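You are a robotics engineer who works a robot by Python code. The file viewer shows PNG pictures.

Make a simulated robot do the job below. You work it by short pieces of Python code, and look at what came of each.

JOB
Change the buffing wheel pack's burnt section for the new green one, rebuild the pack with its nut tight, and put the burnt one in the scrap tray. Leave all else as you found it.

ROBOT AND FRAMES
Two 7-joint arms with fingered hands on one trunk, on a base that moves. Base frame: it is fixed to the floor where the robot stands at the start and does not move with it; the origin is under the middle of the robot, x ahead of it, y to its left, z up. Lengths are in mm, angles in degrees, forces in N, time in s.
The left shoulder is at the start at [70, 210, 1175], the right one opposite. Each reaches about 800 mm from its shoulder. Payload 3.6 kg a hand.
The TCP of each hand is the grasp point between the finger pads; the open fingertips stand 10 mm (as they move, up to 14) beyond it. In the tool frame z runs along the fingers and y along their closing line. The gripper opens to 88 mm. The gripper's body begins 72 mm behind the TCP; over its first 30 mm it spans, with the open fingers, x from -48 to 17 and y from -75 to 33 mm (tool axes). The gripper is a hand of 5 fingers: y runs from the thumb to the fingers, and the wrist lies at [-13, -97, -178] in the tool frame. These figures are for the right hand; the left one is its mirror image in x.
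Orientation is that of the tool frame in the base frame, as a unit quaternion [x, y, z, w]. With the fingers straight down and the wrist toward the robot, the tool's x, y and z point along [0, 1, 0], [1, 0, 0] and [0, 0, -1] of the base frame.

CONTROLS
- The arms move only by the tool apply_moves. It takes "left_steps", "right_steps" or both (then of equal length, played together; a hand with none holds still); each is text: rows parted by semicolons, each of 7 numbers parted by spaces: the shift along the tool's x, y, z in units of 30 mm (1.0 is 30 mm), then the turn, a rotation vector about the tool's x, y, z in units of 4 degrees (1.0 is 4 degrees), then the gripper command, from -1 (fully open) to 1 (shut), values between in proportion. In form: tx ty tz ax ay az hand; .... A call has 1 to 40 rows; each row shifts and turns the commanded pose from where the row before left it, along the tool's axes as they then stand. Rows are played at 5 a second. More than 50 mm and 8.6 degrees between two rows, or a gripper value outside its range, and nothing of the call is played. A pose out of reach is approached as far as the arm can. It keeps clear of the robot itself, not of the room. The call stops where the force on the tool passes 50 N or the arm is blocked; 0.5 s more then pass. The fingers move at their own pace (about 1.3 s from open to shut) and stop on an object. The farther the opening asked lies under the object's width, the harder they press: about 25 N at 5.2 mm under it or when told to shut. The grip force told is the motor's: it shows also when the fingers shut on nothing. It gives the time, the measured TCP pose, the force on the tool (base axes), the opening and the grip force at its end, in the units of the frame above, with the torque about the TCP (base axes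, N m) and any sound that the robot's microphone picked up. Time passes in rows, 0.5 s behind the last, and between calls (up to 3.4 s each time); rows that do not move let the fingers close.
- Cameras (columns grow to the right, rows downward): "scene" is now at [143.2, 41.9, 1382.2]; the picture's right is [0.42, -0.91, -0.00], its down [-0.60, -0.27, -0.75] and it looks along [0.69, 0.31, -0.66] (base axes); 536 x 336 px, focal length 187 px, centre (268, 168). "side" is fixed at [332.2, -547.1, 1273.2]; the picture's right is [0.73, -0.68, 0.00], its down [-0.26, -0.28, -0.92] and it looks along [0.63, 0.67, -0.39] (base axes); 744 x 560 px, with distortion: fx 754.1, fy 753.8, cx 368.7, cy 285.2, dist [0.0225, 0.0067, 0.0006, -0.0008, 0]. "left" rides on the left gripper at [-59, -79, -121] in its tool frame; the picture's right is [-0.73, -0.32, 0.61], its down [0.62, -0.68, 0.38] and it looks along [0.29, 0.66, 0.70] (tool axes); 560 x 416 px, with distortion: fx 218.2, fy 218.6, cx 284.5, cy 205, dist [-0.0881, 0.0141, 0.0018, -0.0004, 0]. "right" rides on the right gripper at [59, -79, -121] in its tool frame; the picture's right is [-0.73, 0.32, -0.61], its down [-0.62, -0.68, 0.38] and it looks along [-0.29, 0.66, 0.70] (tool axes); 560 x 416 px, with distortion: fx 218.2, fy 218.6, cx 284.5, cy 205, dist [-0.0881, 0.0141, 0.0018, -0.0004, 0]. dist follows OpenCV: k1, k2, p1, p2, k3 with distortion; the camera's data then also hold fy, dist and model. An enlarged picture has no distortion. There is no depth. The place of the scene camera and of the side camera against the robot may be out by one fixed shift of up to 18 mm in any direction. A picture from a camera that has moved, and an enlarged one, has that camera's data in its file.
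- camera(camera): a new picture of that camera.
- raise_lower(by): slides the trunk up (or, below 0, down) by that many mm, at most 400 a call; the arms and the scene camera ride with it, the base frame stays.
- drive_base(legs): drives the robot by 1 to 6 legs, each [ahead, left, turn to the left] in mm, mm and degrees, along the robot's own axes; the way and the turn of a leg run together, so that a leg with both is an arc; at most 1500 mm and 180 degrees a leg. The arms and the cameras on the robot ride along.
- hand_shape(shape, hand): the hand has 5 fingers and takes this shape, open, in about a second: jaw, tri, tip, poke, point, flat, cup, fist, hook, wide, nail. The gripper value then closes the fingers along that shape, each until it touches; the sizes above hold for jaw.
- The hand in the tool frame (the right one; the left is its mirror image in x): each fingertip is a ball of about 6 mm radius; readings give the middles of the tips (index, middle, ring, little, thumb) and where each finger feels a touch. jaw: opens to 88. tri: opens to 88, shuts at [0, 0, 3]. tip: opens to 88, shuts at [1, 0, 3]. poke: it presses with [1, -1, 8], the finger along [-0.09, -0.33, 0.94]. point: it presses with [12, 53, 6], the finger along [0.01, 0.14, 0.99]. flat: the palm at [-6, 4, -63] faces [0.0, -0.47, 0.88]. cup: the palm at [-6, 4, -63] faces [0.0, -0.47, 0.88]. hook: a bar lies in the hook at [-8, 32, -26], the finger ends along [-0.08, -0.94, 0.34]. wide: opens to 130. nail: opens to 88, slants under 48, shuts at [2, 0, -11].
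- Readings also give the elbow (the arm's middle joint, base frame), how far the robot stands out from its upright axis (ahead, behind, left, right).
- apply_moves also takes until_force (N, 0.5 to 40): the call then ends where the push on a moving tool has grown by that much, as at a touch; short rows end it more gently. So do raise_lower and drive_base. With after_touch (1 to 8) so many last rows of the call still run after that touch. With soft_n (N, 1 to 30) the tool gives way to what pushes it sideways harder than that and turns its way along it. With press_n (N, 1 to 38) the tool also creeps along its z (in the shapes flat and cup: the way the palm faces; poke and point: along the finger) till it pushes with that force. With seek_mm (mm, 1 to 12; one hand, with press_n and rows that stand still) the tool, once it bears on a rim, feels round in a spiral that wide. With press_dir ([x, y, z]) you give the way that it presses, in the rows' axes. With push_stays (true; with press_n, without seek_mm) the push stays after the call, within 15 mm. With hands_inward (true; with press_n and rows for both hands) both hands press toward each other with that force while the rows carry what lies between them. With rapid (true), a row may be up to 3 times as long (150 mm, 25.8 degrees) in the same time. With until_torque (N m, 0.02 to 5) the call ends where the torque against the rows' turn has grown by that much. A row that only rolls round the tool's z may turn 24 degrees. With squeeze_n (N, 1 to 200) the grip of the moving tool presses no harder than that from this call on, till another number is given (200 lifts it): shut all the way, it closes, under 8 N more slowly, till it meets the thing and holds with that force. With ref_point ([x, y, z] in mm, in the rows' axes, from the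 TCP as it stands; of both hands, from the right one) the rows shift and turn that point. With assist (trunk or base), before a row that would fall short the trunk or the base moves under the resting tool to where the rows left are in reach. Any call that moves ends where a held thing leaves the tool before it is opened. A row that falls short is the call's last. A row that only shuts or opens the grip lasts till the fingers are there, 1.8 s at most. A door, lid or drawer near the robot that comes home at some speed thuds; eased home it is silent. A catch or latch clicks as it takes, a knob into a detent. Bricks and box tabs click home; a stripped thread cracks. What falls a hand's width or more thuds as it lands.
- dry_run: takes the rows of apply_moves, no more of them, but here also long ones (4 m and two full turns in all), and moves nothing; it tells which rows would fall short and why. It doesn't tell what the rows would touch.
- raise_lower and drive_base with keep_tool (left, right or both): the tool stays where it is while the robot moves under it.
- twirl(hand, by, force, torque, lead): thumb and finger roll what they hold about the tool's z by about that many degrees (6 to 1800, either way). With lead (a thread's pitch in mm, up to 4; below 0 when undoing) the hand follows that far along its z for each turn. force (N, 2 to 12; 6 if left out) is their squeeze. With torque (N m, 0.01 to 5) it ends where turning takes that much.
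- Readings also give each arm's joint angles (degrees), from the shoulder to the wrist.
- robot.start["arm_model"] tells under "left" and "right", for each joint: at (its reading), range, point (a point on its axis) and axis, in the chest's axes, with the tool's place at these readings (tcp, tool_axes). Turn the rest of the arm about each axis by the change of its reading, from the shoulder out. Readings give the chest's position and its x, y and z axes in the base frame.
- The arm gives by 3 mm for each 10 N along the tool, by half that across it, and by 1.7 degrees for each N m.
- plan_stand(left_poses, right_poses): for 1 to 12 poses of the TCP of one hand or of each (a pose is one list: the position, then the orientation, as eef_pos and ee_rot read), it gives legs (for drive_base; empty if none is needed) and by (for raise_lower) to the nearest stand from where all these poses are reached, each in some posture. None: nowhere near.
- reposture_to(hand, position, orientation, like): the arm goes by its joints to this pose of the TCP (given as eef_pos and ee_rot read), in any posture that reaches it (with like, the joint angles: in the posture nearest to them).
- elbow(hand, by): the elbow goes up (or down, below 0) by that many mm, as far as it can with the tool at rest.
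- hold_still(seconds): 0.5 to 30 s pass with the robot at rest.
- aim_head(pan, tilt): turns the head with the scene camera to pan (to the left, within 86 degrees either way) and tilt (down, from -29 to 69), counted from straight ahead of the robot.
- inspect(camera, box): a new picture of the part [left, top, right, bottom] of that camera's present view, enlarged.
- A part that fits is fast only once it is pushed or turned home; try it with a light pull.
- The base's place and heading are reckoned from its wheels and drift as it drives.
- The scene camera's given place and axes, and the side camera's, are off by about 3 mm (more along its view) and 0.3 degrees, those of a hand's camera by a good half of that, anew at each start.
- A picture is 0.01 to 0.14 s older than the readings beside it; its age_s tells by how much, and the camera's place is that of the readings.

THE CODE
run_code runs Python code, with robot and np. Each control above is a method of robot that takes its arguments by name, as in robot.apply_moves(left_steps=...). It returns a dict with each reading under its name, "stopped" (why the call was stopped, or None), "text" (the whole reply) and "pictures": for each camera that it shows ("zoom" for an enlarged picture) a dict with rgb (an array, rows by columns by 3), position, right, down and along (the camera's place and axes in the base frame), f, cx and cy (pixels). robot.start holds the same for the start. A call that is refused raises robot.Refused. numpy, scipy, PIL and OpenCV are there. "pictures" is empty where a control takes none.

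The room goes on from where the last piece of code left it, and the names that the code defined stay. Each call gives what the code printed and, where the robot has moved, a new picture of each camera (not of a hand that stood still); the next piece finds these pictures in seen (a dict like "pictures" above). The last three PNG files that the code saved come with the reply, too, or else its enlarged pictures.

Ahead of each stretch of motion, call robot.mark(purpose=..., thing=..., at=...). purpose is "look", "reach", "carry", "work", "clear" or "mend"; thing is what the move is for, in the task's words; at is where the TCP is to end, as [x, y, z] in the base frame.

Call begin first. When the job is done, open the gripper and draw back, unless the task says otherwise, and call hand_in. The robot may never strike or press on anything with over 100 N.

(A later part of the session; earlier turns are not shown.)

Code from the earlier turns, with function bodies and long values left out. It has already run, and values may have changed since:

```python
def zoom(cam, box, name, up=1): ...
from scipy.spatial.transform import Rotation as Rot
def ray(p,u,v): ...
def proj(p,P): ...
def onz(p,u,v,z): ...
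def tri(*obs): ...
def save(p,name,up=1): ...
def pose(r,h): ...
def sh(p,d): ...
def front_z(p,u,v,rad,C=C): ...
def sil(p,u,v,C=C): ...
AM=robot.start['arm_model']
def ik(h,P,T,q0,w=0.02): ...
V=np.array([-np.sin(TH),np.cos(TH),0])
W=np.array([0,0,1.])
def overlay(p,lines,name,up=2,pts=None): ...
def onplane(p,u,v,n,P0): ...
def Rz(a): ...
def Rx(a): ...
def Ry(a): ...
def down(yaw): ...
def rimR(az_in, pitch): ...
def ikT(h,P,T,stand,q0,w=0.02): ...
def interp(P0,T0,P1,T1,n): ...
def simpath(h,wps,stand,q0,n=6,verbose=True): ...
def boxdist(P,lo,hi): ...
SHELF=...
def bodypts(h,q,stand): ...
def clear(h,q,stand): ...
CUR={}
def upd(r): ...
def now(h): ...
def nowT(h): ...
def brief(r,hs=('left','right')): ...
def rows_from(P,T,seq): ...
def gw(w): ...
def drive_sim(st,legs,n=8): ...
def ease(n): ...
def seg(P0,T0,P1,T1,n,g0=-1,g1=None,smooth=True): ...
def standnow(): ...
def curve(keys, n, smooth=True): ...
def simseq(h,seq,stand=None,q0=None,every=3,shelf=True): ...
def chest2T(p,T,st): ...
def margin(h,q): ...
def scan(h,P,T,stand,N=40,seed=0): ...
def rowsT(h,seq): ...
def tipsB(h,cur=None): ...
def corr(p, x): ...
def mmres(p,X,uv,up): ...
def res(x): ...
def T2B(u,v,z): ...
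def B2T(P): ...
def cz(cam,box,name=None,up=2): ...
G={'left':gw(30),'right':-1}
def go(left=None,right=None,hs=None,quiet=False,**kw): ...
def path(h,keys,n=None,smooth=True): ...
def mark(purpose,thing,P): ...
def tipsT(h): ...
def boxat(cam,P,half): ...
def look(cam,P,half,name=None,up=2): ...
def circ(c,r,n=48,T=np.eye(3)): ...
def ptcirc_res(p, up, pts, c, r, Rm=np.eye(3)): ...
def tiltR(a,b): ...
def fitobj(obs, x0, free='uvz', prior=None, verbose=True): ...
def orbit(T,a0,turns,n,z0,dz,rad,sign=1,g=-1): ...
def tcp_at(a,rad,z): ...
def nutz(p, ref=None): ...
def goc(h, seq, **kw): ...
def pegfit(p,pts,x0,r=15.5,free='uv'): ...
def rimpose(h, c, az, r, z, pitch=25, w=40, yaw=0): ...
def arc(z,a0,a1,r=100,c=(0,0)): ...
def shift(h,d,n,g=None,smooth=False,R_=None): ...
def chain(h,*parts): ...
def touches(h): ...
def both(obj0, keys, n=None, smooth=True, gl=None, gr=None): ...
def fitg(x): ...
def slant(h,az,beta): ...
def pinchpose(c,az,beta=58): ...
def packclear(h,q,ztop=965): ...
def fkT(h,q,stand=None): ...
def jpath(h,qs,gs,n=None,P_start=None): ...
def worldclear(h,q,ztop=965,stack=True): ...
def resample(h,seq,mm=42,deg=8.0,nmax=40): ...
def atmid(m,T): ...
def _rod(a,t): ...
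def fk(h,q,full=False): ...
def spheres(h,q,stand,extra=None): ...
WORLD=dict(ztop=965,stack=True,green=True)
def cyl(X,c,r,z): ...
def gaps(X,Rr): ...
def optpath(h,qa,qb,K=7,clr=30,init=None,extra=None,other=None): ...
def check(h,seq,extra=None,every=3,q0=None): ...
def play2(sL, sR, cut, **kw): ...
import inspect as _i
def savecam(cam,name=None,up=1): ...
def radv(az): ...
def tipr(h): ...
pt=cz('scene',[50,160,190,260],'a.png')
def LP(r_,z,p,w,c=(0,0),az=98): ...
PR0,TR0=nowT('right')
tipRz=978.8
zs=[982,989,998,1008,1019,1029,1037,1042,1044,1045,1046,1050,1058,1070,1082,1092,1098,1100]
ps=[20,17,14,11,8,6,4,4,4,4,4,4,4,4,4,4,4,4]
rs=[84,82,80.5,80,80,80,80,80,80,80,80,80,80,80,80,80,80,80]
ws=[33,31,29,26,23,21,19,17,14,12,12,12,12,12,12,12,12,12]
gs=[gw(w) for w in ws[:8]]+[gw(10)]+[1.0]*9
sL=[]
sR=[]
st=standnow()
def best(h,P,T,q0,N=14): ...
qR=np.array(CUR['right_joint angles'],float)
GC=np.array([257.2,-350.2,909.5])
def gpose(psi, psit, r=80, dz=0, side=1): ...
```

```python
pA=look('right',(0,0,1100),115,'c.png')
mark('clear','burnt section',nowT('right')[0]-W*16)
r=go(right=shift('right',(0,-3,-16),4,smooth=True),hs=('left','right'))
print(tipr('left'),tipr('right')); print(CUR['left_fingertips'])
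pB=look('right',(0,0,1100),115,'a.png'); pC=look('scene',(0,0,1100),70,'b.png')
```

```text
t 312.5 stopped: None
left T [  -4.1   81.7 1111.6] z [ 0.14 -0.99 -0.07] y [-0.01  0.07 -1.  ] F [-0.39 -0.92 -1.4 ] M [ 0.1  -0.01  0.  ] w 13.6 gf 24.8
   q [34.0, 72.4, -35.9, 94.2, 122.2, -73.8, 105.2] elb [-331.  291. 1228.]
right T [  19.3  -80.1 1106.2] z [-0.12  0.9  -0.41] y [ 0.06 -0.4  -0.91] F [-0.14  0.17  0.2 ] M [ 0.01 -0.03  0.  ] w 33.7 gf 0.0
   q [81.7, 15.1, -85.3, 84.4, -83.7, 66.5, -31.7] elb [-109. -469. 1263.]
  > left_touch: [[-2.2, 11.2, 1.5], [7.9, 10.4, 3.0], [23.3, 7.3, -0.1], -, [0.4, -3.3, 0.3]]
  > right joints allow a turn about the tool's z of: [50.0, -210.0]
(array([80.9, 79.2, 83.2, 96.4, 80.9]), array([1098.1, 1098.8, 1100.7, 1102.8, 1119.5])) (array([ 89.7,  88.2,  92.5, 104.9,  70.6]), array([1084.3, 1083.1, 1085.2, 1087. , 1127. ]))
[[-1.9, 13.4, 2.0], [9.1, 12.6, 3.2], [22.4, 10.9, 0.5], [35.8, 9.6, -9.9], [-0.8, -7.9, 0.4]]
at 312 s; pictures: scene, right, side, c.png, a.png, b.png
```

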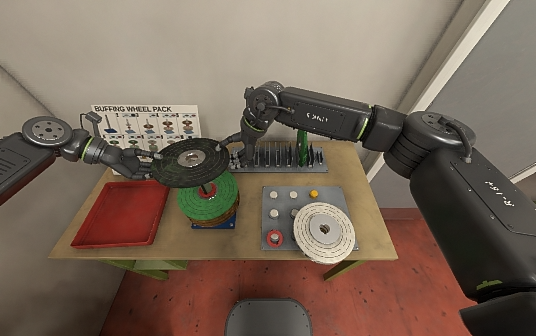

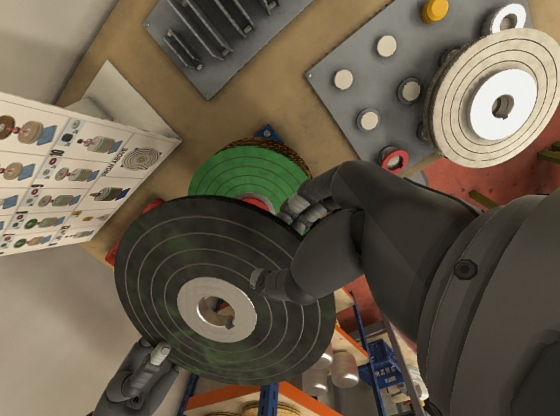

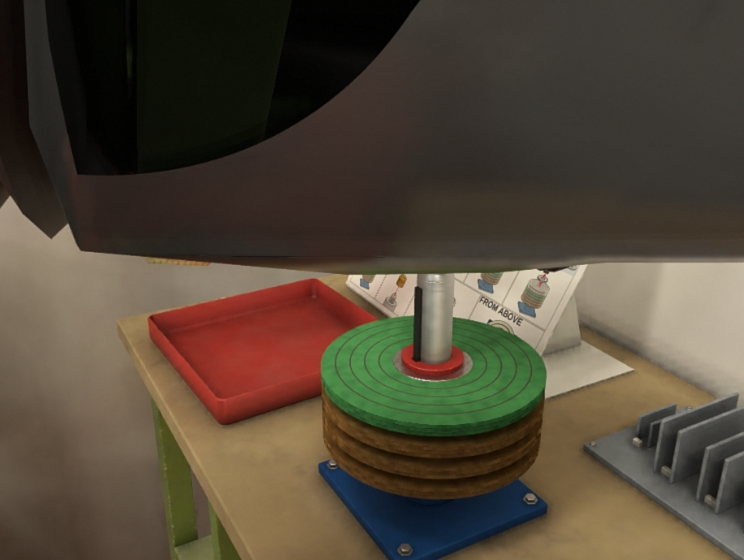

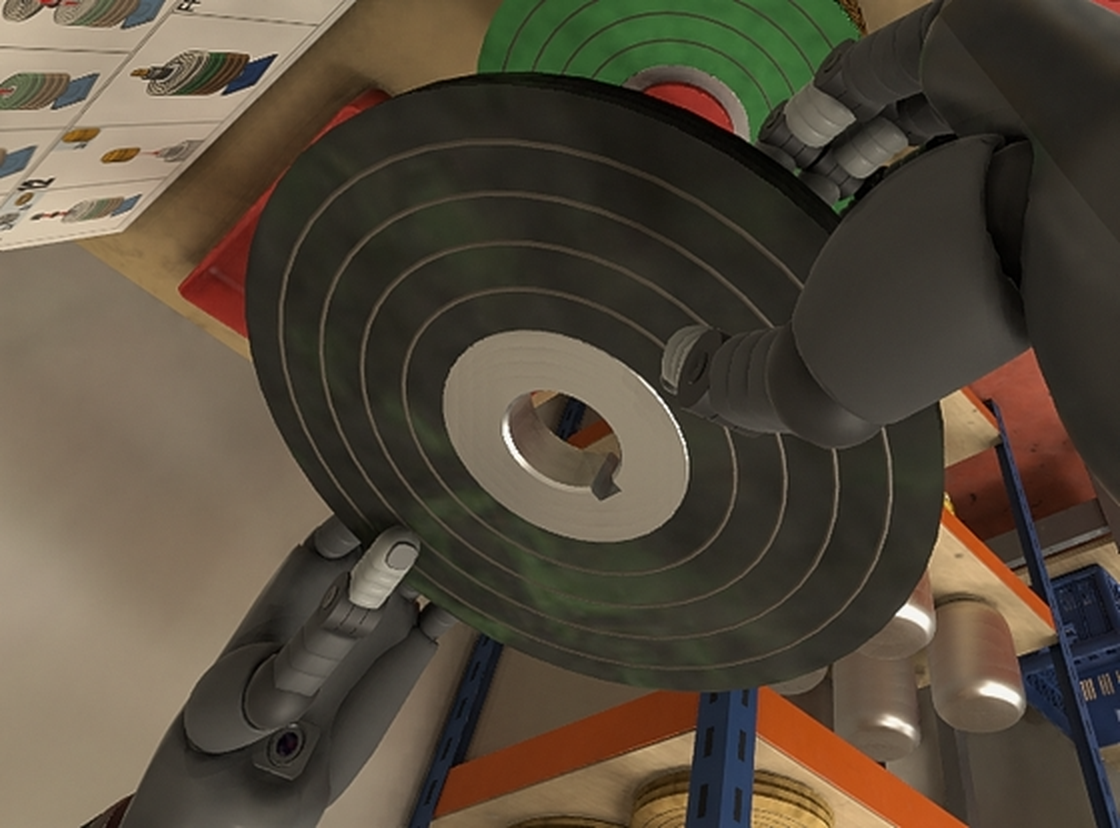

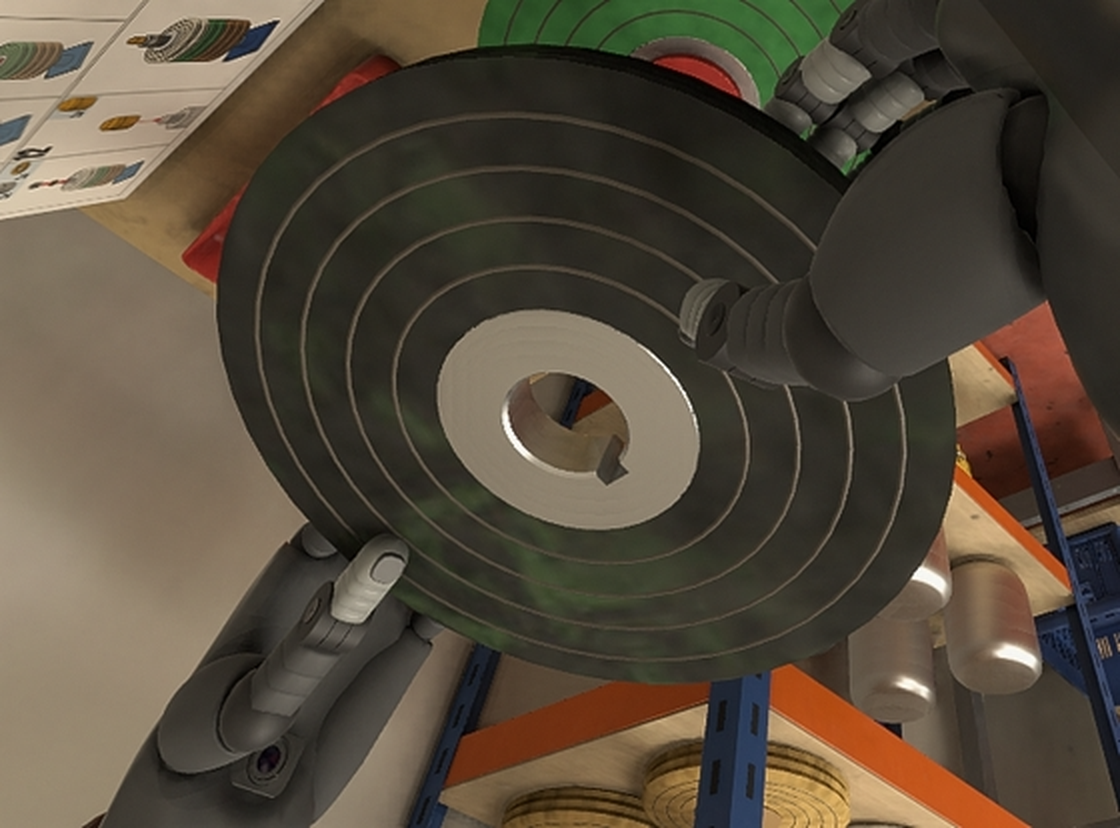

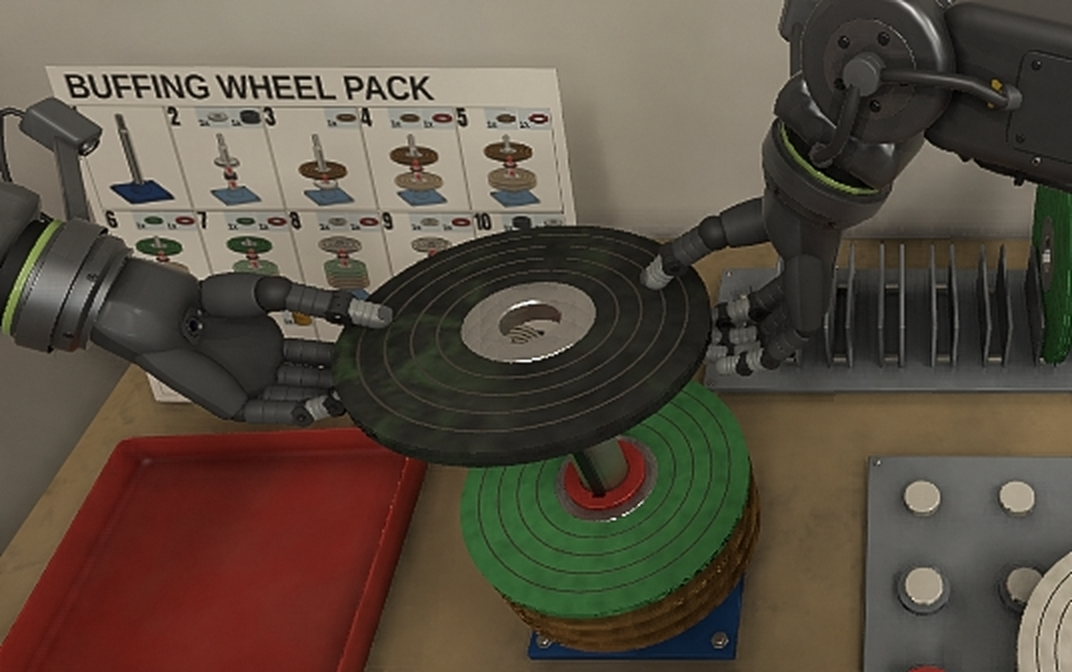

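```python
rimA=[(245,300),(256,230),(290,165),(350,118),(430,90),(500,84),(600,96),(700,130),(780,180),(943,450),(936,530),(905,600),(850,652),(780,682),(700,691),(600,682),(500,645),(290,450),(255,370)]
rimB=[(216,300),(226,225),(262,160),(330,100),(410,66),(500,57),(600,68),(700,100),(790,155),(955,430),(945,510),(915,575),(860,632),(780,670),(680,684),(580,675),(500,650),(280,490),(235,400)]
xa=fitobj([(pA,2,rimA,100,0)],[0,0,1118,0,0],'uvzab')
xb=fitobj([(pB,2,rimB,100,0)],[0,0,1118,0,0],'uvzab')
rimC=[(335,375),(350,330),(400,285),(470,248),(550,228),(620,228),(706,275),(708,315),(690,355),(640,400),(560,440),(470,452),(400,442),(350,412)]
xc=fitobj([(pC,2,rimC,100,0)],[0,0,1118,0,0],'uvzab')
xd=fitobj([(pC,2,rimC,100,0),(pB,2,rimB,100,0)],[0,0,1118,0,0],'uvzab')
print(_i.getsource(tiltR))
hubB=[(438,395),(455,345),(500,315),(545,309),(610,322),(665,360),(695,410),(697,455),(670,505),(600,529),(530,518),(470,475)]
for rr in (30,31,32,33,34,35): 
    print(rr,np.sqrt(np.mean(np.square(ptcirc_res(pB,2,hubB,xb[:3],rr,tiltR(xb[3],xb[4]))))))
pt=cz('scene',[60,165,190,260],'a.png'); pl=look('left',(-20,330,820),230,'b.png')
```

```text
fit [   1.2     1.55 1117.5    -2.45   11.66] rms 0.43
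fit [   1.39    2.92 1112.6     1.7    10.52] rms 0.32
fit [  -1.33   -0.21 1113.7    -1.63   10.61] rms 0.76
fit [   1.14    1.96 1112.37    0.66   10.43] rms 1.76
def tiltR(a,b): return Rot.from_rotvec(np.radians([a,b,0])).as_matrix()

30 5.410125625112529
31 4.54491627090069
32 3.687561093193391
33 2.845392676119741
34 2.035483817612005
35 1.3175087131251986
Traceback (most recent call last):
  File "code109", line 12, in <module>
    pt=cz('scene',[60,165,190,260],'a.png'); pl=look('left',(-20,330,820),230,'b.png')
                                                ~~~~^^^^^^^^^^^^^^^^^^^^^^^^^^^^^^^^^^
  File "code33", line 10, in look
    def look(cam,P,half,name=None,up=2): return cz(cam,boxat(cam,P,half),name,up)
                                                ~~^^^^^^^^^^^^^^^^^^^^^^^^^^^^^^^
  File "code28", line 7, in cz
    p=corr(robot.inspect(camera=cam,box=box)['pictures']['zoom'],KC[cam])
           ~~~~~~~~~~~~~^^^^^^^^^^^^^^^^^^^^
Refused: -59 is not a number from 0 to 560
at 312 s; pictures: a.png
```

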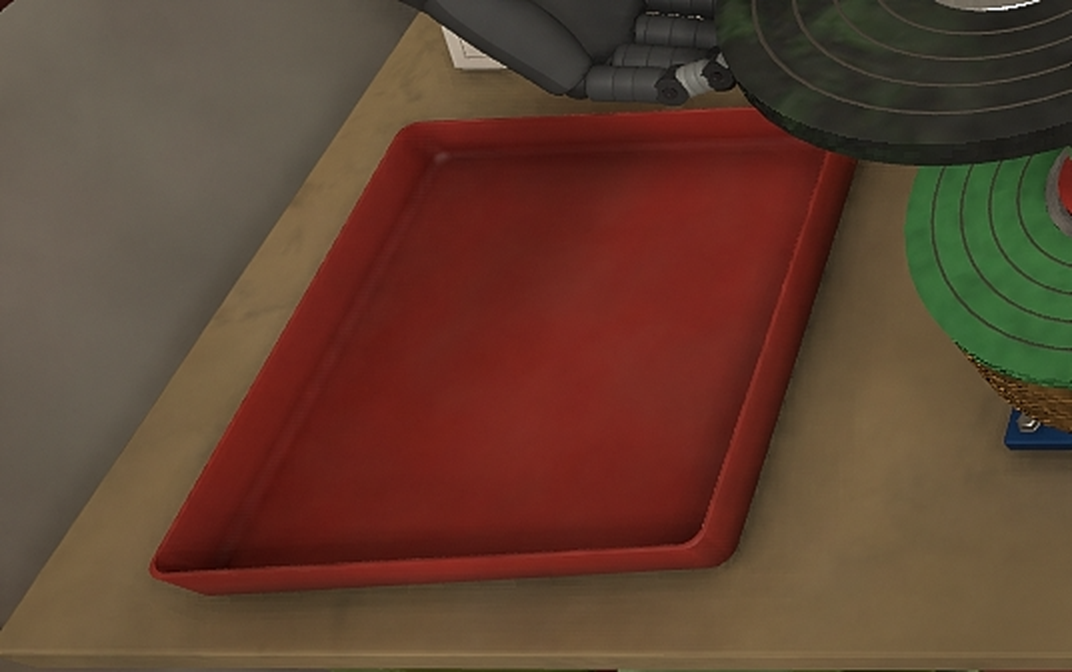

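```python
for nm,pts in (('front',[(165,571),(400,560),(680,547)]),('left',[(158,555),(280,342),(398,135)]),('back',[(415,122),(600,114),(750,109)]),('right',[(703,535),(765,340),(826,155)])):
    print(nm,[np.round(B2T(onz(pt,x/2,y/2,836)),1) for x,y in pts])
print('foot',[np.round(B2T(onz(pt,x/2,y/2,806)),1) for x,y in [(210,595),(715,568),(740,548),(855,165)]])
pl=cz('left',[0,0,230,170],'b.png')
```

```text
front [array([-153. ,  449.9,  836. ]), array([-147.3,  341.5,  836. ]), array([-140.4,  210.7,  836. ])]
left [array([-145.8,  457.9,  836. ]), array([-37.2, 464.5, 836. ]), array([ 92.9, 472.7, 836. ])]
back [array([102.2, 467.6, 836. ]), array([108.8, 360.7, 836. ]), array([113.1, 272.8, 836. ])]
right [array([-134.8,  201.9,  836. ]), array([-34.2, 209.2, 836. ]), array([ 81.1, 216.4, 836. ])]
foot [array([-156. ,  450.4,  806. ]), array([-141.7,  208.1,  806. ]), array([-132.1,  199.4,  806. ]), array([ 92.9, 215.6, 806. ])]
at 312 s; pictures: b.png
```

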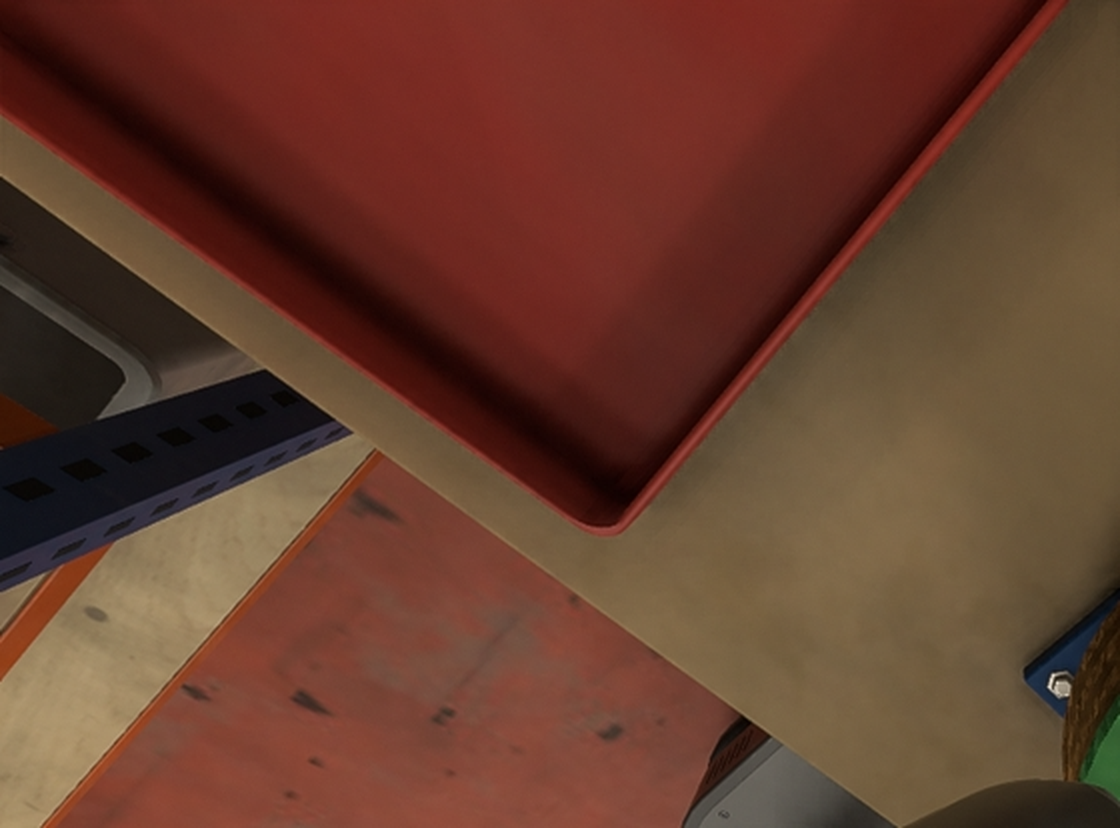

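```python
print(np.round(B2T(tri((pt,700/2,545/2),(pl,607/2,530/2))[0]),1) if isinstance(tri((pt,700/2,545/2),(pl,607/2,530/2)),tuple) else B2T(tri((pt,700/2,545/2),(pl,607/2,530/2))))
st=standnow(); qL=np.array(CUR['left_joint angles'],float)
print(np.round(ikT('left',*nowT('left'),st,qL)[3])); print(CUR['trunk travel left (down, up)'], SHELF)
PL,TL=nowT('left'); Rd=tiltR(1.0,10.5); cd=np.array([1.2,2.3,1112.5])-7*Rd[:,2]
DISC_t=TL.T@(cd-PL); DISC_R=TL.T@Rd; print('disc in tool',DISC_t,DISC_R[:,2])
def hand_for_disc(c,az_in,tilt):
    # left hand pose for the disc's middle at c, the fingers pointing along az_in, the disc sloping down that way
    n=DISC_R[:,2]; f=np.array([0,0,1.])-n*n[2]; f/=np.linalg.norm(f); A=np.c_[f,np.cross(n,f),n]
    Bm=Rz(az_in)@Ry(tilt); T=Bm@A.T; return np.array(c,float)-T@DISC_t,T
TRAY=np.array([-18.6,337.5])
for dz in (0,-80,-140):
    s2=(st[0],st[1],st[2],st[3]+dz)
    for az in (-42,-25,-10,5,25,48):
        d=radv(az)[:2]; c=np.r_[TRAY+d*15,809+7+100*np.sin(np.radians(15))]
        P,T=hand_for_disc(c,az,15); res=[]
        rng=np.random.default_rng(0); lo,hi=np.array(AM['left']['range']).T
        for i in range(8):
            q,e1,e2,pts=ikT('left',P,T,s2,np.clip(qL+(rng.normal(size=7)*25 if i else 0),lo+3,hi-3),w=0.005)
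            if e1<1 and e2<0.5: res.append((min(margin('left',q),min(clear('left',q,s2).values())/2),q,pts[3],min(clear('left',q,s2).values())))
        if res:
            b=max(res,key=lambda o:o[0]); print(dz,az,np.round(P),np.round(b[1]),'elb',np.round(b[2]),'m',round(margin('left',b[1])),'clr',b[3])
        else: print(dz,az,None)
```

```text
[-137.   205.6  828.5]
[[-412.  -63. 1306.]
 [-412.    5. 1306.]
 [-396.   92. 1282.]
 [-329.  291. 1226.]
 [-232.  296. 1219.]
 [ -40.  249. 1221.]
 [ -34.  208. 1185.]]
[-838.0, 102.0] {'upright': ([-487, 353, 0], [-436, 402, 2000]), 'board': ([-1400, 358, 880], [-440, 760, 945]), 'wheels': ([-1400, 372, 940], [-480, 760, 1005]), 'beam': ([-1400, 358, 1330], [-440, 760, 1375])}
disc in tool [ 6.87  0.4  79.29] [-0.18 -0.98 -0.03]
0 -42 [-59. 383. 866.] [ 17.  63. -40.  35. 136. -55.  63.] elb [-347.  270. 1163.] m 26 clr 66
0 -25 [-71. 369. 866.] [-16.  67. -13.  65. 125. -32.  92.] elb [-419.  285. 1178.] m 39 clr 14
0 -10 [-77. 355. 866.] [ -9.  80. -41.  80. 147.  -4. 100.] elb [-403.  304. 1233.] m 17 clr 4
0 5 [-79. 339. 866.] [  50.   83. -110.   91.  163.   18.  105.] elb [-370.  306. 1257.] m 1 clr 25
0 25 None
0 48 [-64. 297. 866.] [  50.   69. -100.   97.   21.  -61.  -72.] elb [-312.  281. 1214.] m 20 clr 88
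-80 -42 [-59. 383. 866.] [ 20.  82. -57.  58. 153. -47.  69.] elb [-376.  306. 1169.] m 11 clr 21
-80 -25 [-71. 369. 866.] [ 51.  92. -99.  80. 163. -22.  78.] elb [-402.  312. 1211.] m 1 clr -1
-80 -10 [-77. 355. 866.] [ 18.  96. -70.  94. 148.  -2. 108.] elb [-405.  313. 1233.] m 16 clr -4
-80 5 [-79. 339. 866.] [-48. 115. -23. 104. 144.  24. 146.] elb [-308.  289. 1285.] m 18 clr 87
-80 25 None
-80 48 [-64. 297. 866.] [ 51.  79. -90. 111.  27. -69. -81.] elb [-343.  300. 1170.] m 12 clr 51
-140 -42 [-59. 383. 866.] [ 19.  91. -55.  67. 153. -47.  74.] elb [-392.  312. 1155.] m 11 clr 5
-140 -25 [-71. 369. 866.] [ 22. 101. -67.  87. 160. -24.  85.] elb [-414.  311. 1198.] m 4 clr -7
-140 -10 [-77. 355. 866.] [ 12. 106. -62. 101. 146.  -4. 115.] elb [-412.  307. 1226.] m 18 clr -3
-140 5 [-79. 339. 866.] [-28. 120. -38. 112. 146.  20. 144.] elb [-327.  279. 1278.] m 18 clr 76
-140 25 None
-140 48 [-64. 297. 866.] [ 41.  84. -71. 118.  33. -75. -88.] elb [-367.  307. 1128.] m 6 clr 28
at 312 s; pictures: none, as the robot has not moved
```

```python
WORLD.update(ztop=951,green=False)
def bestc(h,P,T,s2,q0,N=10,sd=25,seed=0):
    lo,hi=np.array(AM[h]['range']).T; rng=np.random.default_rng(seed); out=[]
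    for i in range(N):
        q,e1,e2,pts=ikT(h,P,T,s2,np.clip(np.array(q0)+(rng.normal(size=7)*sd if i else 0),lo+3,hi-3),w=0.005)
        if e1<1 and e2<0.5:
            X,Rr,_,_=spheres(h,q,s2); gp=gaps(X,Rr)[:,:10]
            out.append((min(margin(h,q),gp.min()),round(margin(h,q)),int(gp.min()),np.round(q),np.round(pts[3])))
    return max(out,key=lambda o:o[0])[1:] if out else None
for dz in (0,-100,-180,-260):
    s2=(st[0],st[1],st[2],st[3]+dz); print('trunk',dz)
    for psi,psit in ((165,170),(170,180),(165,190),(160,200)):
        P,T=gpose(psi,psit); print('  rack',psi,psit,bestc('right',P,T,s2,[35,-10,-20,50,85,60,10]))
    for az in (-70,-60,-52):
        for z,p in ((1095,0),(965,0)):
            P,T=rimpose('right',(0,0),az,80,z,p,14); print('  spindle',az,z,bestc('right',P,T,s2,[80,10,-95,60,-45,60,-80],N=6))
```

```text
trunk 0
  rack 165 170 (12, 53, array([ 31., -10., -26.,  40.,  99.,  69.,   9.]), array([-232., -348., 1064.]))
  rack 170 180 None
  rack 165 190 None
  rack 160 200 None
  spindle -70 1095 (29, 224, array([  91.,   11., -114.,   66.,  -20.,   52.,  -88.]), array([-104., -446., 1301.]))
  spindle -70 965 (26, 154, array([  74.,    4., -113.,   46.,  -22.,   55., -101.]), array([-118., -407., 1210.]))
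  spindle -60 1095 (9, 202, array([  87.,    0., -112.,   42.,  -20.,   72.,  -97.]), array([-105., -389., 1280.]))
  spindle -60 965 None
  spindle -52 1095 None
  spindle -52 965 None
trunk -100
  rack 165 170 (12, 14, array([ 26., -11., -20.,  69., 102.,  69., -16.]), array([-256., -347.,  948.]))
  rack 170 180 (4, 1, array([ 24., -19.,  -5.,  61.,  73.,  58.,   3.]), array([-269., -310.,  953.]))
  rack 165 190 (1, -11, array([ 34.,  -3., -41.,  51.,  99.,  80.,  18.]), array([-222., -381.,  964.]))
  rack 160 200 (1, -24, array([ 37., -10., -30.,  33.,  78.,  80.,  35.]), array([-209., -347.,  983.]))
  spindle -70 1095 (25, 224, array([ 102.,   13., -112.,   69.,  -17.,   56.,  -81.]), array([-110., -456., 1261.]))
  spindle -70 965 (29, 154, array([  88.,   10., -114.,   63.,  -21.,   52.,  -91.]), array([-105., -441., 1182.]))
  spindle -60 1095 (6, 202, array([  99.,    3., -112.,   48.,  -15.,   75.,  -90.]), array([-105., -401., 1242.]))
  spindle -60 965 (9, 154, array([  83.,   -2., -112.,   38.,  -21.,   72., -100.]), array([-108., -379., 1160.]))
  spindle -52 1095 None
  spindle -52 965 None
trunk -180
  rack 165 170 (1, -7, array([ 25., -22.,  -8.,  81.,  95.,  62., -33.]), array([-264., -296.,  882.]))
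  rack 170 180 (1, -19, array([ 23., -22.,  -6.,  76.,  80.,  56., -15.]), array([-273., -297.,  876.]))
  rack 165 190 (4, -28, array([ 24., -19.,  -8.,  70.,  70.,  57.,   2.]), array([-265., -310.,  875.]))
  rack 160 200 (7, -39, array([ 28., -16., -11.,  60.,  63.,  64.,  18.]), array([-246., -327.,  880.]))
  spindle -70 1095 (18, 224, array([ 110.,   12., -110.,   67.,  -15.,   63.,  -75.]), array([-120., -453., 1221.]))
  spindle -70 965 (27, 154, array([  97.,   12., -113.,   69.,  -19.,   54.,  -84.]), array([-106., -453., 1153.]))
  spindle -60 1095 (1, 203, array([ 110.,   -0., -121.,   45.,   -0.,   80.,  -90.]), array([-118., -388., 1217.]))
  spindle -60 965 (8, 154, array([  93.,    2., -111.,   47.,  -19.,   73.,  -93.]), array([-103., -399., 1131.]))
  spindle -52 1095 None
  spindle -52 965 None
trunk -260
  rack 165 170 (1, -30, array([ 31., -22., -10.,  88., 102.,  68., -46.]), array([-240., -295.,  819.]))
  rack 170 180 (1, -46, array([ 27., -22.,  -9.,  86.,  90.,  59., -31.]), array([-256., -296.,  807.]))
  rack 165 190 (1, -47, array([ 27., -22.,  -7.,  81.,  77.,  55., -14.]), array([-258., -296.,  806.]))
  rack 160 200 (4, -48, array([ 29., -19.,  -9.,  74.,  67.,  57.,   3.]), array([-247., -312.,  806.]))
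  spindle -70 1095 (10, 177, array([ 116.,   10., -107.,   59.,  -13.,   71.,  -70.]), array([-131., -440., 1173.]))
  spindle -70 965 (23, 148, array([ 105.,   13., -111.,   69.,  -17.,   58.,  -79.]), array([-114., -456., 1117.]))
  spindle -60 1095 None
  spindle -60 965 (4, 136, array([ 101.,    3., -111.,   48.,  -14.,   77.,  -88.]), array([-107., -401., 1097.]))
  spindle -52 1095 None
  spindle -52 965 None
at 312 s; pictures: none, as the robot has not moved
```

```python
nR=np.array([0.18,-0.98,-0.03]); nR/=np.linalg.norm(nR)
fR=np.array([0,0,1.])-nR*nR[2]; fR/=np.linalg.norm(fR); AR=np.c_[fR,np.cross(nR,fR),nR]
def gpose2(psi,psit,r=80,back=0,roll=True):
    e=lambda a: np.array([np.cos(np.radians(a)),0,np.sin(np.radians(a))])
    f=-e(psit); Bm=np.c_[f,np.cross(V,f),V]
    T=Bm@AR.T if roll else gpose(psi,psit)[1]
    return GC+r*e(psi)-(3+back)*f,T
for psi,psit in ((145,145),(150,155),(160,160),(160,167),(165,172),(165,178)):
    for roll in (True,False):
        for back in (0,55):
            P,T=gpose2(psi,psit,back=back,roll=roll); print(psi,psit,roll,back,bestc('right',P,T,st,[35,-10,-20,50,85,60,10],N=12,sd=18))
```

```text
145 145 True 0 (9, 115, array([ 33., -14., -15.,  54., 112.,  71., -36.]), array([-226., -334., 1073.]))
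145 145 True 55 (6, 120, array([ 22., -17., -13.,  76., 108.,  73., -49.]), array([-276., -320., 1045.]))
145 145 False 0 (8, 128, array([ 34., -15., -12.,  55., 117.,  73., -33.]), array([-222., -330., 1077.]))
145 145 False 55 (5, 126, array([ 23., -18., -11.,  76., 113.,  76., -45.]), array([-270., -315., 1050.]))
150 155 True 0 (11, 92, array([ 31., -12., -20.,  51., 105.,  69., -21.]), array([-234., -342., 1064.]))
150 155 True 55 (10, 95, array([ 18., -13., -18.,  74., 103.,  70., -33.]), array([-292., -339., 1031.]))
150 155 False 0 (11, 104, array([ 31., -12., -18.,  54., 112.,  70., -19.]), array([-234., -343., 1064.]))
150 155 False 55 (9, 104, array([ 18., -14., -16.,  76., 108.,  71., -30.]), array([-291., -333., 1034.]))
160 160 True 0 (12, 70, array([ 30., -11., -22.,  46., 100.,  69., -11.]), array([-236., -344., 1062.]))
160 160 True 55 (11, 71, array([ 16., -12., -19.,  70.,  96.,  68., -23.]), array([-301., -343., 1027.]))
160 160 False 0 (12, 81, array([ 29., -11., -21.,  51., 107.,  68., -10.]), array([-239., -346., 1059.]))
160 160 False 55 (10, 82, array([ 17., -10., -21.,  73., 106.,  71., -20.]), array([-298., -349., 1026.]))
160 167 True 0 (11, 55, array([ 32., -12., -22.,  38.,  91.,  69.,   2.]), array([-229., -341., 1068.]))
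160 167 True 55 (12, 49, array([ 17., -11., -21.,  64.,  90.,  69., -10.]), array([-298., -349., 1026.]))
160 167 False 0 (12, 64, array([ 30., -11., -23.,  46., 100.,  68.,   2.]), array([-237., -347., 1060.]))
160 167 False 55 (12, 60, array([ 16., -11., -21.,  68.,  97.,  68.,  -8.]), array([-302., -349., 1025.]))
165 172 True 0 (9, 44, array([ 37., -14., -21.,  24.,  83.,  71.,  16.]), array([-213., -331., 1085.]))
165 172 True 55 (12, 29, array([ 17., -11., -20.,  56.,  82.,  69.,   1.]), array([-294., -345., 1029.]))
165 172 False 0 (12, 50, array([ 32., -11., -26.,  37.,  96.,  69.,  13.]), array([-229., -345., 1067.]))
165 172 False 55 (13, 40, array([ 16., -10., -22.,  62.,  91.,  68.,   2.]), array([-300., -351., 1025.]))
165 178 True 0 None
165 178 True 55 (9, 15, array([ 20., -14., -14.,  46.,  68.,  70.,  14.]), array([-284., -332., 1037.]))
165 178 False 0 (10, 41, array([ 37., -13., -26.,  23.,  89.,  71.,  28.]), array([-211., -334., 1086.]))
165 178 False 55 (12, 23, array([ 18., -11., -21.,  54.,  83.,  69.,  14.]), array([-292., -348., 1029.]))
at 312 s; pictures: none, as the robot has not moved
```

```python
WORLD.update(ztop=951,green=True)
qR=np.array(CUR['right_joint angles'],float); qL=np.array(CUR['left_joint angles'],float)
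Pg,Tg=gpose2(160,165,back=60,roll=True)
qg=ikT('right',Pg,Tg,st,[17,-11,-21,66,93,69,-10],w=0.005)[0]; print(np.round(qg),Pg)
PR,TR=nowT('right'); q1=ikT('right',PR+[3,-35,0],TR,st,qR)[0]
Q=optpath('right',q1,qg,K=7,clr=35); print(np.round(Q))
for q in Q:
    X,Rr,P,T=spheres('right',q,st); print(np.round(P),np.round(T[:,2],2),int(gaps(X,Rr).min()))
sR,QR=jpath('right',np.r_[[qR],Q],np.r_[G['right'],np.linspace(G['right'],gw(50),len(Q))]); print(len(sR))
check('right',sR)
print(robot.dry_run(right_steps=rowsT('right',sR))['text'])
```

```text
[ 15. -10. -22.  67.  92.  69. -15.] [ 121.17 -350.2   953.17]
[[ 81.  20. -85.  87. -83.  67. -34.]
 [ 69.  23. -73.  76. -59.  69. -41.]
 [ 56.  23. -64.  68. -35.  71. -44.]
 [ 43.  19. -56.  62. -11.  74. -44.]
 [ 32.  12. -50.  60.  12.  75. -41.]
 [ 24.   3. -43.  61.  34.  75. -36.]
 [ 19.  -3. -37.  63.  53.  75. -29.]
 [ 16.  -8. -30.  65.  72.  73. -21.]
 [ 15. -10. -22.  67.  92.  69. -15.]]
[  22. -115. 1106.] [-0.12  0.9  -0.41] 93
[  32. -132. 1116.] [-0.07  1.   -0.01] 105
[  44. -151. 1125.] [0.15 0.92 0.37] 77
[  59. -174. 1128.] [0.46 0.66 0.59] 57
[  76. -199. 1124.] [0.74 0.33 0.59] 42
[  94. -230. 1105.] [0.92 0.04 0.38] 34
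[ 106. -269. 1064.] [ 0.99 -0.11  0.13] 37
[ 115. -310. 1011.] [ 0.98 -0.16 -0.1 ] 40
[ 121. -350.  953.] [ 0.95 -0.15 -0.26] 35
51
2 [  22. -118. 1106.] e 0.0 q [ 81.  21. -85.  87. -82.  67. -35.] dq 1 gap 95 (1, 12)
5 [  26. -128. 1109.] e 0.0 q [ 75.  23. -79.  82. -71.  68. -38.] dq 4 gap 110 (1, 13)
8 [  32. -132. 1117.] e 0.0 q [ 68.  23. -72.  76. -57.  69. -41.] dq 3 gap 105 (1, 13)
11 [  37. -139. 1122.] e 0.0 q [ 61.  23. -67.  71. -47.  71. -42.] dq 3 gap 103 (1, 13)
14 [  44. -152. 1125.] e 0.0 q [ 54.  22. -61.  67. -36.  72. -43.] dq 3 gap 75 (6, 10)
17 [  52. -163. 1127.] e 0.0 q [ 47.  20. -56.  64. -26.  73. -42.] dq 3 gap 59 (6, 9)
20 [  58. -173. 1128.] e 0.0 q [ 41.  17. -51.  62. -17.  74. -41.] dq 3 gap 56 (6, 9)
23 [  66. -185. 1128.] e 0.0 q [ 35.  14. -46.  61.  -8.  75. -39.] dq 3 gap 74 (2, 9)
26 [  75. -197. 1124.] e 0.0 q [ 30.   9. -42.  60.   1.  74. -37.] dq 2 gap 46 (2, 9)
29 [  84. -211. 1119.] e 0.0 q [ 25.   4. -37.  60.  10.  73. -34.] dq 2 gap 32 (2, 9)
32 [  92. -225. 1109.] e 0.0 q [ 21.  -1. -33.  61.  19.  72. -31.] dq 2 gap 32 (2, 9)
35 [ 100. -245. 1090.] e 0.0 q [ 18.  -6. -28.  62.  27.  71. -27.] dq 2 gap 32 (2, 8)
38 [ 105. -266. 1067.] e 0.0 q [ 15. -10. -24.  63.  36.  69. -23.] dq 2 gap 39 (2, 8)
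41 [ 110. -290. 1038.] e 0.0 q [ 13. -14. -19.  64.  45.  66. -19.] dq 3 gap 49 (2, 8)
44 [ 115. -313. 1007.] e 0.0 q [ 12. -18. -13.  65.  55.  63. -16.] dq 3 gap 39 (6, 13)
47 [ 119. -337.  973.] e 0.0 q [ 12. -21.  -6.  67.  65.  59. -13.] dq 3 gap 32 (6, 13)
50 [ 121. -350.  953.] e 0.0 q [ 13. -22.  -4.  67.  73.  57. -13.] dq 1 gap 35 (6, 12)
Traceback (most recent call last):
  File "code114", line 11, in <module>
    print(robot.dry_run(right_steps=rowsT('right',sR))['text'])
          ~~~~~~~~~~~~~^^^^^^^^^^^^^^^^^^^^^^^^^^^^^^^
Refused: the rows must be a list of 1 to 40 entries
at 312 s; pictures: none, as the robot has not moved
```

```python
def gpose3(psi,psit,r=80,back=0,GCc=None):
    e=lambda a: np.array([np.cos(np.radians(a)),0,np.sin(np.radians(a))])
    f=-e(psit); n=-V; Bm=np.c_[f,np.cross(n,f),n]
    return (GC if GCc is None else GCc)+r*e(psi)-(3+back)*f,Bm@AR.T
WORLD.update(green=False)
for psi,psit in ((120,120),(125,115),(130,110),(120,110),(115,105),(130,100)):
    P,T=gpose3(psi,psit); print(psi,psit,bestc('right',P,T,st,[69,29,-83,56,104,-33,-77],N=6),bestc('right',P,T,st,[55,24,-50,56,-103,48,103],N=6))
for az in (60,70,80,90,110,130,150,165):
    P,T=rimpose('left',(0,0),az,82,1040,10,14)
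    q,e1,e2,pts=ikT('left',P,T,st,qL); print(az,np.round(q),round(e1,1),round(margin('left',q)),np.round(pts[3]),min(clear('left',q,st).values()))
```

```text
120 120 (42, 195, array([ 73.,  26., -90.,  48., 119., -39., -96.]), array([-134., -524., 1223.])) (37, 194, array([ 68.,  26., -76.,  48., -74.,  44.,  87.]), array([-140., -522., 1204.]))
125 115 (36, 187, array([ 74.,  24., -90.,  43., 122., -45., -96.]), array([-130., -513., 1225.])) (35, 187, array([ 72.,  24., -84.,  43., -64.,  46.,  86.]), array([-132., -513., 1217.]))
130 110 (31, 178, array([ 74.,  21., -90.,  37., 125., -50., -96.]), array([-125., -498., 1224.])) (27, 178, array([ 69.,  21., -75.,  37., -70.,  54.,  86.]), array([-129., -496., 1209.]))
120 110 (26, 166, array([  74.,   17.,  -85.,   28.,  122.,  -55., -100.]), array([-119., -474., 1224.])) (24, 166, array([ 72.,  16., -75.,  28., -68.,  57.,  82.]), array([-121., -473., 1217.]))
115 105 None None
130 100 None None
60 [  99.   40. -142.   56.  163.  -80.   50.] 15.6 1 [-165.  188. 1321.] 239
70 [  96.   46. -133.   57.  159.  -80.   57.] 0.1 1 [-183.  210. 1310.] 220
80 [ 71.  60. -85.  70. 129. -80.  80.] 0.0 1 [-245.  258. 1251.] 158
90 [ 42.  64. -46.  82. 114. -80.  96.] 0.0 1 [-294.  271. 1204.] 109
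110 [ 25.  79. -40. 104. 116. -54. 115.] 0.0 27 [-360.  302. 1245.] 36
130 [ 22.  91. -49. 123.  98. -27. 149.] 0.0 21 [-390.  312. 1300.] 6
150 [-37. 121. -10. 139. 163.  25. 112.] 0.0 1 [-300.  272. 1411.] 103
165 [-52. 143.  -2. 143. 163.  50. 141.] 18.4 1 [-203.  192. 1433.] 220
at 312 s; pictures: none, as the robot has not moved
```

```python
WORLD.update(ztop=951,green=True)
Pg,Tg=gpose3(122,118,back=55)
qg=ikT('right',Pg,Tg,st,[68,30,-76,62,-76,44,80],w=0.005)[0]; print(np.round(qg),Pg)
PR,TR=nowT('right')
sR=path('right',[(PR+[2,-22,0],TR,G['right']),((PR+Pg)/2+[-5,-15,25],Rot.from_rotvec(Rot.from_matrix(Tg@TR.T).as_rotvec()*0.55).as_matrix()@TR,gw(42)),(Pg,Tg,gw(50))],n=24)
check('right',sR)
print(robot.dry_run(right_steps=rowsT('right',sR))['text'])
# left
d=radv(-42)[:2]; cT=np.r_[TRAY+d*14,809+7+100*np.sin(np.radians(15))]
Pt,Tt=hand_for_disc(cT+[0,0,22],-42,15)
PL,TL=nowT('left')
k1=(PL+[-2,60,6],TL,1.0)
P2,T2=hand_for_disc((-6,215,1065),-66,8); P3,T3=hand_for_disc((-10,315,940),-48,13)
sL=path('left',[k1,(P2,T2,1.0),(P3,T3,1.0),(Pt,Tt,1.0)],n=24)
WORLD.update(green=False); check('left',sL); WORLD.update(green=True)
print(robot.dry_run(left_steps=rowsT('left',sL))['text'])
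for az in (-72,-100,-120,-135,-145):
    P,T=rimpose('right',(0,0),az,80,1045,4,14); q,e1,e2,pts=ikT('right',P,T,st,qR); print(az,np.round(q),round(e1,1),np.round(pts[3]))
```

```text
[ 72.  34. -79.  65. -79.  46. 102.] [ 187.58 -350.2  1028.55]
2 [  27. -124. 1106.] e 0.0 q [ 80.  22. -84.  88. -81.  66. -28.] dq 4 gap 103 (1, 12)
5 [  45. -166. 1104.] e 0.0 q [ 78.  30. -82.  91. -77.  62. -10.] dq 6 gap 128 (0, 13)
8 [  66. -192. 1100.] e 0.0 q [ 76.  34. -82.  91. -74.  56.  10.] dq 6 gap 139 (0, 13)
11 [  88. -217. 1095.] e 0.0 q [ 76.  37. -82.  91. -73.  50.  31.] dq 7 gap 135 (6, 10)
14 [ 113. -252. 1087.] e 0.0 q [ 76.  39. -84.  89. -73.  45.  53.] dq 7 gap 104 (6, 12)
17 [ 141. -290. 1068.] e 0.0 q [ 77.  39. -86.  83. -73.  42.  73.] dq 6 gap 57 (6, 12)
20 [ 171. -330. 1043.] e 0.0 q [ 77.  37. -89.  73. -72.  40.  92.] dq 5 gap 26 (6, 12)
23 [ 188. -350. 1029.] e 0.0 q [ 77.  35. -89.  65. -70.  41. 100.] dq 0 gap 27 (6, 13)
every row is in reach
right fingertips at the last pose, as now bent (base frame): [[890.0, -509.0, 1024.0], [902.0, -511.0, 1030.0], [913.0, -514.0, 1040.0], [919.0, -514.0, 1054.0], [881.0, -554.0, 1028.0]]
2 [  -5.  113. 1116.] e 0.0 q [ 35.  73. -35.  88. 124. -78. 101.] dq 2 gap 64 (7, 4)
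5 [  -9.  175. 1115.] e 0.0 q [ 36.  78. -39.  81. 128. -79.  92.] dq 2 gap 47 (7, 4)
8 [ -20.  239. 1100.] e 0.0 q [ 30.  84. -40.  76. 134. -74.  83.] dq 3 gap 26 (7, 4)
11 [ -32.  292. 1078.] e 0.0 q [ 25.  88. -43.  71. 141. -67.  74.] dq 2 gap 14 (7, 4)
14 [ -44.  338. 1037.] e 0.0 q [ 21.  86. -46.  64. 145. -63.  70.] dq 2 gap 15 (7, 4)
17 [-54. 371. 980.] e 0.0 q [ 18.  81. -47.  56. 147. -58.  67.] dq 2 gap 23 (7, 4)
20 [-59. 382. 921.] e 0.0 q [ 16.  75. -49.  49. 147. -53.  65.] dq 2 gap 32 (3, 14)
23 [-60. 384. 888.] e 0.0 q [ 17.  70. -49.  43. 146. -51.  65.] dq 0 gap 0 (3, 14)
every row is in reach
left fingertips at the last pose, as now bent (base frame): [[821.0, 246.0, 875.0], [813.0, 240.0, 874.0], [800.0, 234.0, 875.0], [783.0, 235.0, 876.0], [820.0, 241.0, 896.0]]
-72 [ 65.  12. -75.  66. -71.  65. -68.] 0.0 [-129. -451. 1186.]
-100 [  62.   26.  -82.  102. -109.   42.   -9.] 0.0 [-152. -521. 1175.]
-120 [  45.   20.  -70.  115. -147.   61.   24.] 0.0 [-194. -495. 1101.]
-135 [  55.   15.  -87.  118. -163.   71.   58.] 0.0 [-160. -466. 1134.]
-145 [  69.    7. -101.  116. -163.   79.   83.] 0.0 [-125. -421. 1190.]
at 312 s; pictures: scene, side
```

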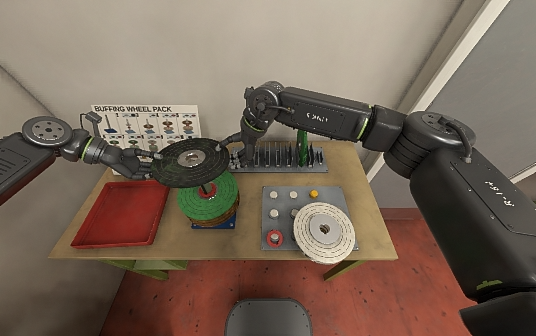

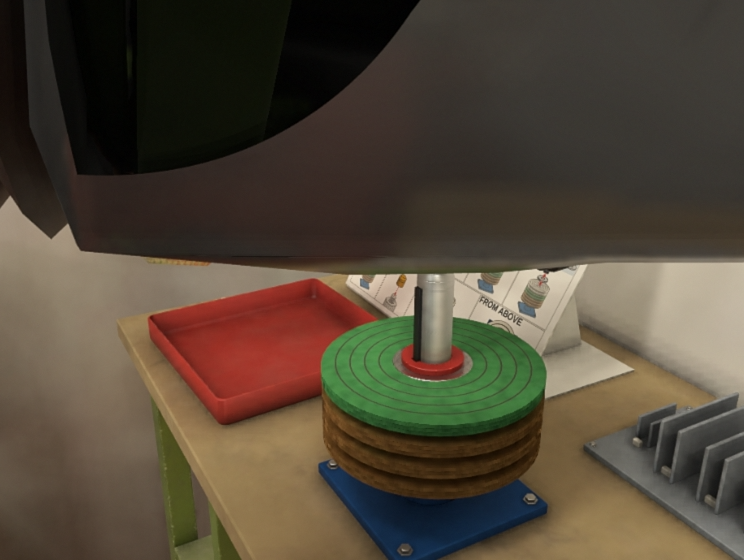

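```python
def discgap(seq,t_=None,R_=None):
    # least clearance of the carried section's rim and hub to spindle, pack, card and table
    t_=DISC_t if t_ is None else t_; R_=DISC_R if R_ is None else R_
    a=np.linspace(0,2*np.pi,36,endpoint=False); ring=np.concatenate([np.c_[r*np.cos(a),r*np.sin(a),0*a] for r in (100,75,50,25)])
    out=[]
    for P,T,g in seq:
        X=P+(t_+ring@R_.T)@T.T; out.append(np.round(gaps(X,np.full(len(X),7.)).min(1)).astype(int))
    return np.array(out)
WORLD.update(green=False)
d=radv(-42)[:2]; cT=np.r_[TRAY+d*14,809+7+100*np.sin(np.radians(15))]
Pt,Tt=hand_for_disc(cT+[0,0,22],-44,15)
for keys in ([((8,110,1112),-82,3),((12,200,1040),-76,9),((8,275,940),-60,14)],
             [((10,110,1112),-81,5),((14,190,1020),-74,13),((8,270,925),-58,16)]):
    sL=path('left',[(*hand_for_disc(*k),1.0) for k in keys]+[(Pt,Tt,1.0)],n=24)
    check('left',sL,every=2); print(discgap(sL)[:,[0,1,3,6]].T)
print(robot.dry_run(left_steps=rowsT('left',sL))['text'])
WORLD.update(green=True)
```

```text
1 [  -2.   96. 1114.] e 0.0 q [ 34.  72. -36.  91. 122. -75. 102.] dq 2 gap 65 (7, 4)
3 [   1.  135. 1119.] e 0.0 q [ 34.  73. -34.  85. 124. -78.  95.] dq 4 gap 61 (7, 4)
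5 [   3.  174. 1120.] e 0.0 q [ 36.  75. -36.  78. 126. -80.  86.] dq 4 gap 59 (7, 4)
7 [   3.  210. 1115.] e 0.0 q [ 45.  77. -48.  72. 130. -80.  79.] dq 6 gap 59 (7, 4)
9 [   2.  244. 1090.] e 0.0 q [ 48.  76. -55.  64. 130. -80.  73.] dq 3 gap 64 (7, 4)
11 [  -0.  274. 1059.] e 0.0 q [ 48.  74. -56.  56. 129. -80.  68.] dq 4 gap 73 (7, 4)
13 [  -5.  300. 1029.] e 0.0 q [ 45.  73. -57.  52. 131. -76.  67.] dq 2 gap 72 (7, 4)
15 [-14. 323. 996.] e 0.0 q [ 40.  73. -57.  49. 133. -71.  65.] dq 2 gap 68 (7, 4)
17 [-24. 344. 962.] e 0.0 q [ 35.  72. -58.  45. 136. -66.  64.] dq 2 gap 66 (7, 4)
19 [-37. 364. 930.] e 0.0 q [ 30.  71. -57.  42. 141. -61.  63.] dq 2 gap 41 (3, 14)
21 [-52. 380. 899.] e 0.0 q [ 24.  69. -56.  40. 146. -56.  62.] dq 2 gap 11 (3, 14)
23 [-58. 385. 888.] e 0.0 q [ 22.  68. -55.  38. 148. -55.  61.] dq 0 gap 0 (3, 14)
[[131 134 139 143 146 148 148 140 125 108  88  70  55  44  41  46  58  71  83  94 106 116 121 123]
 [ 16  18  20  22  22  21  19  17  26  42  59  74  88 103 116 128 140 153 165 176 188 198 203 205]
 [247 250 255 259 262 264 264 256 241 224 204 186 169 150 131 112  92  73  56  39  22   8  -1  -4]
 [122 122 121 120 120 120 120 116 112 107 101  96  89  84  79  75  71  68  65  63  62  61  61  61]]
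1 [  -2.   97. 1115.] e 0.0 q [ 34.  72. -36.  91. 122. -75. 103.] dq 1 gap 65 (7, 4)
3 [   2.  136. 1121.] e 0.0 q [ 35.  74. -34.  86. 123. -78.  96.] dq 3 gap 60 (7, 4)
5 [   4.  174. 1123.] e 0.0 q [ 35.  75. -33.  80. 124. -80.  88.] dq 3 gap 57 (7, 4)
7 [   4.  207. 1116.] e 0.0 q [ 38.  76. -38.  75. 124. -80.  83.] dq 2 gap 55 (7, 4)
9 [   2.  234. 1085.] e 0.0 q [ 36.  76. -39.  70. 123. -78.  80.] dq 2 gap 55 (7, 4)
11 [  -0.  260. 1048.] e 0.0 q [ 34.  74. -40.  65. 121. -76.  76.] dq 2 gap 58 (7, 4)
13 [  -5.  286. 1017.] e 0.0 q [ 31.  74. -40.  61. 121. -72.  74.] dq 2 gap 57 (7, 4)
15 [-14. 310. 986.] e 0.0 q [ 27.  73. -40.  57. 124. -68.  72.] dq 2 gap 53 (7, 4)
17 [-25. 334. 955.] e 0.0 q [ 23.  72. -40.  52. 126. -64.  71.] dq 2 gap 52 (7, 4)
19 [-37. 357. 925.] e 0.0 q [ 19.  70. -39.  47. 129. -60.  69.] dq 2 gap 37 (3, 14)
21 [-52. 378. 898.] e 0.0 q [ 16.  67. -37.  41. 133. -58.  66.] dq 2 gap 10 (3, 14)
23 [-58. 385. 888.] e 0.0 q [ 15.  66. -37.  38. 134. -57.  65.] dq 0 gap 0 (3, 14)
[[131 134 139 143 146 146 145 134 116  94  70  47  30  19  22  35  49  63  76  89 103 114 121 123]
 [ 16  18  21  22  21  18  16  10  20  34  48  62  77  90 104 117 131 145 158 171 185 196 203 205]
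 [247 250 255 259 262 262 261 250 232 210 186 163 145 128 111  94  77  60  45  31  17   5  -2  -4]
 [122 122 121 119 118 118 117 114 108 102  95  89  83  78  73  70  67  64  62  61  61  61  61  61]]
every row is in reach
left fingertips at the last pose, as now bent (base frame): [[823.0, 247.0, 876.0], [815.0, 241.0, 874.0], [802.0, 236.0, 875.0], [785.0, 238.0, 876.0], [822.0, 242.0, 896.0]]
at 312 s; pictures: scene, side
```

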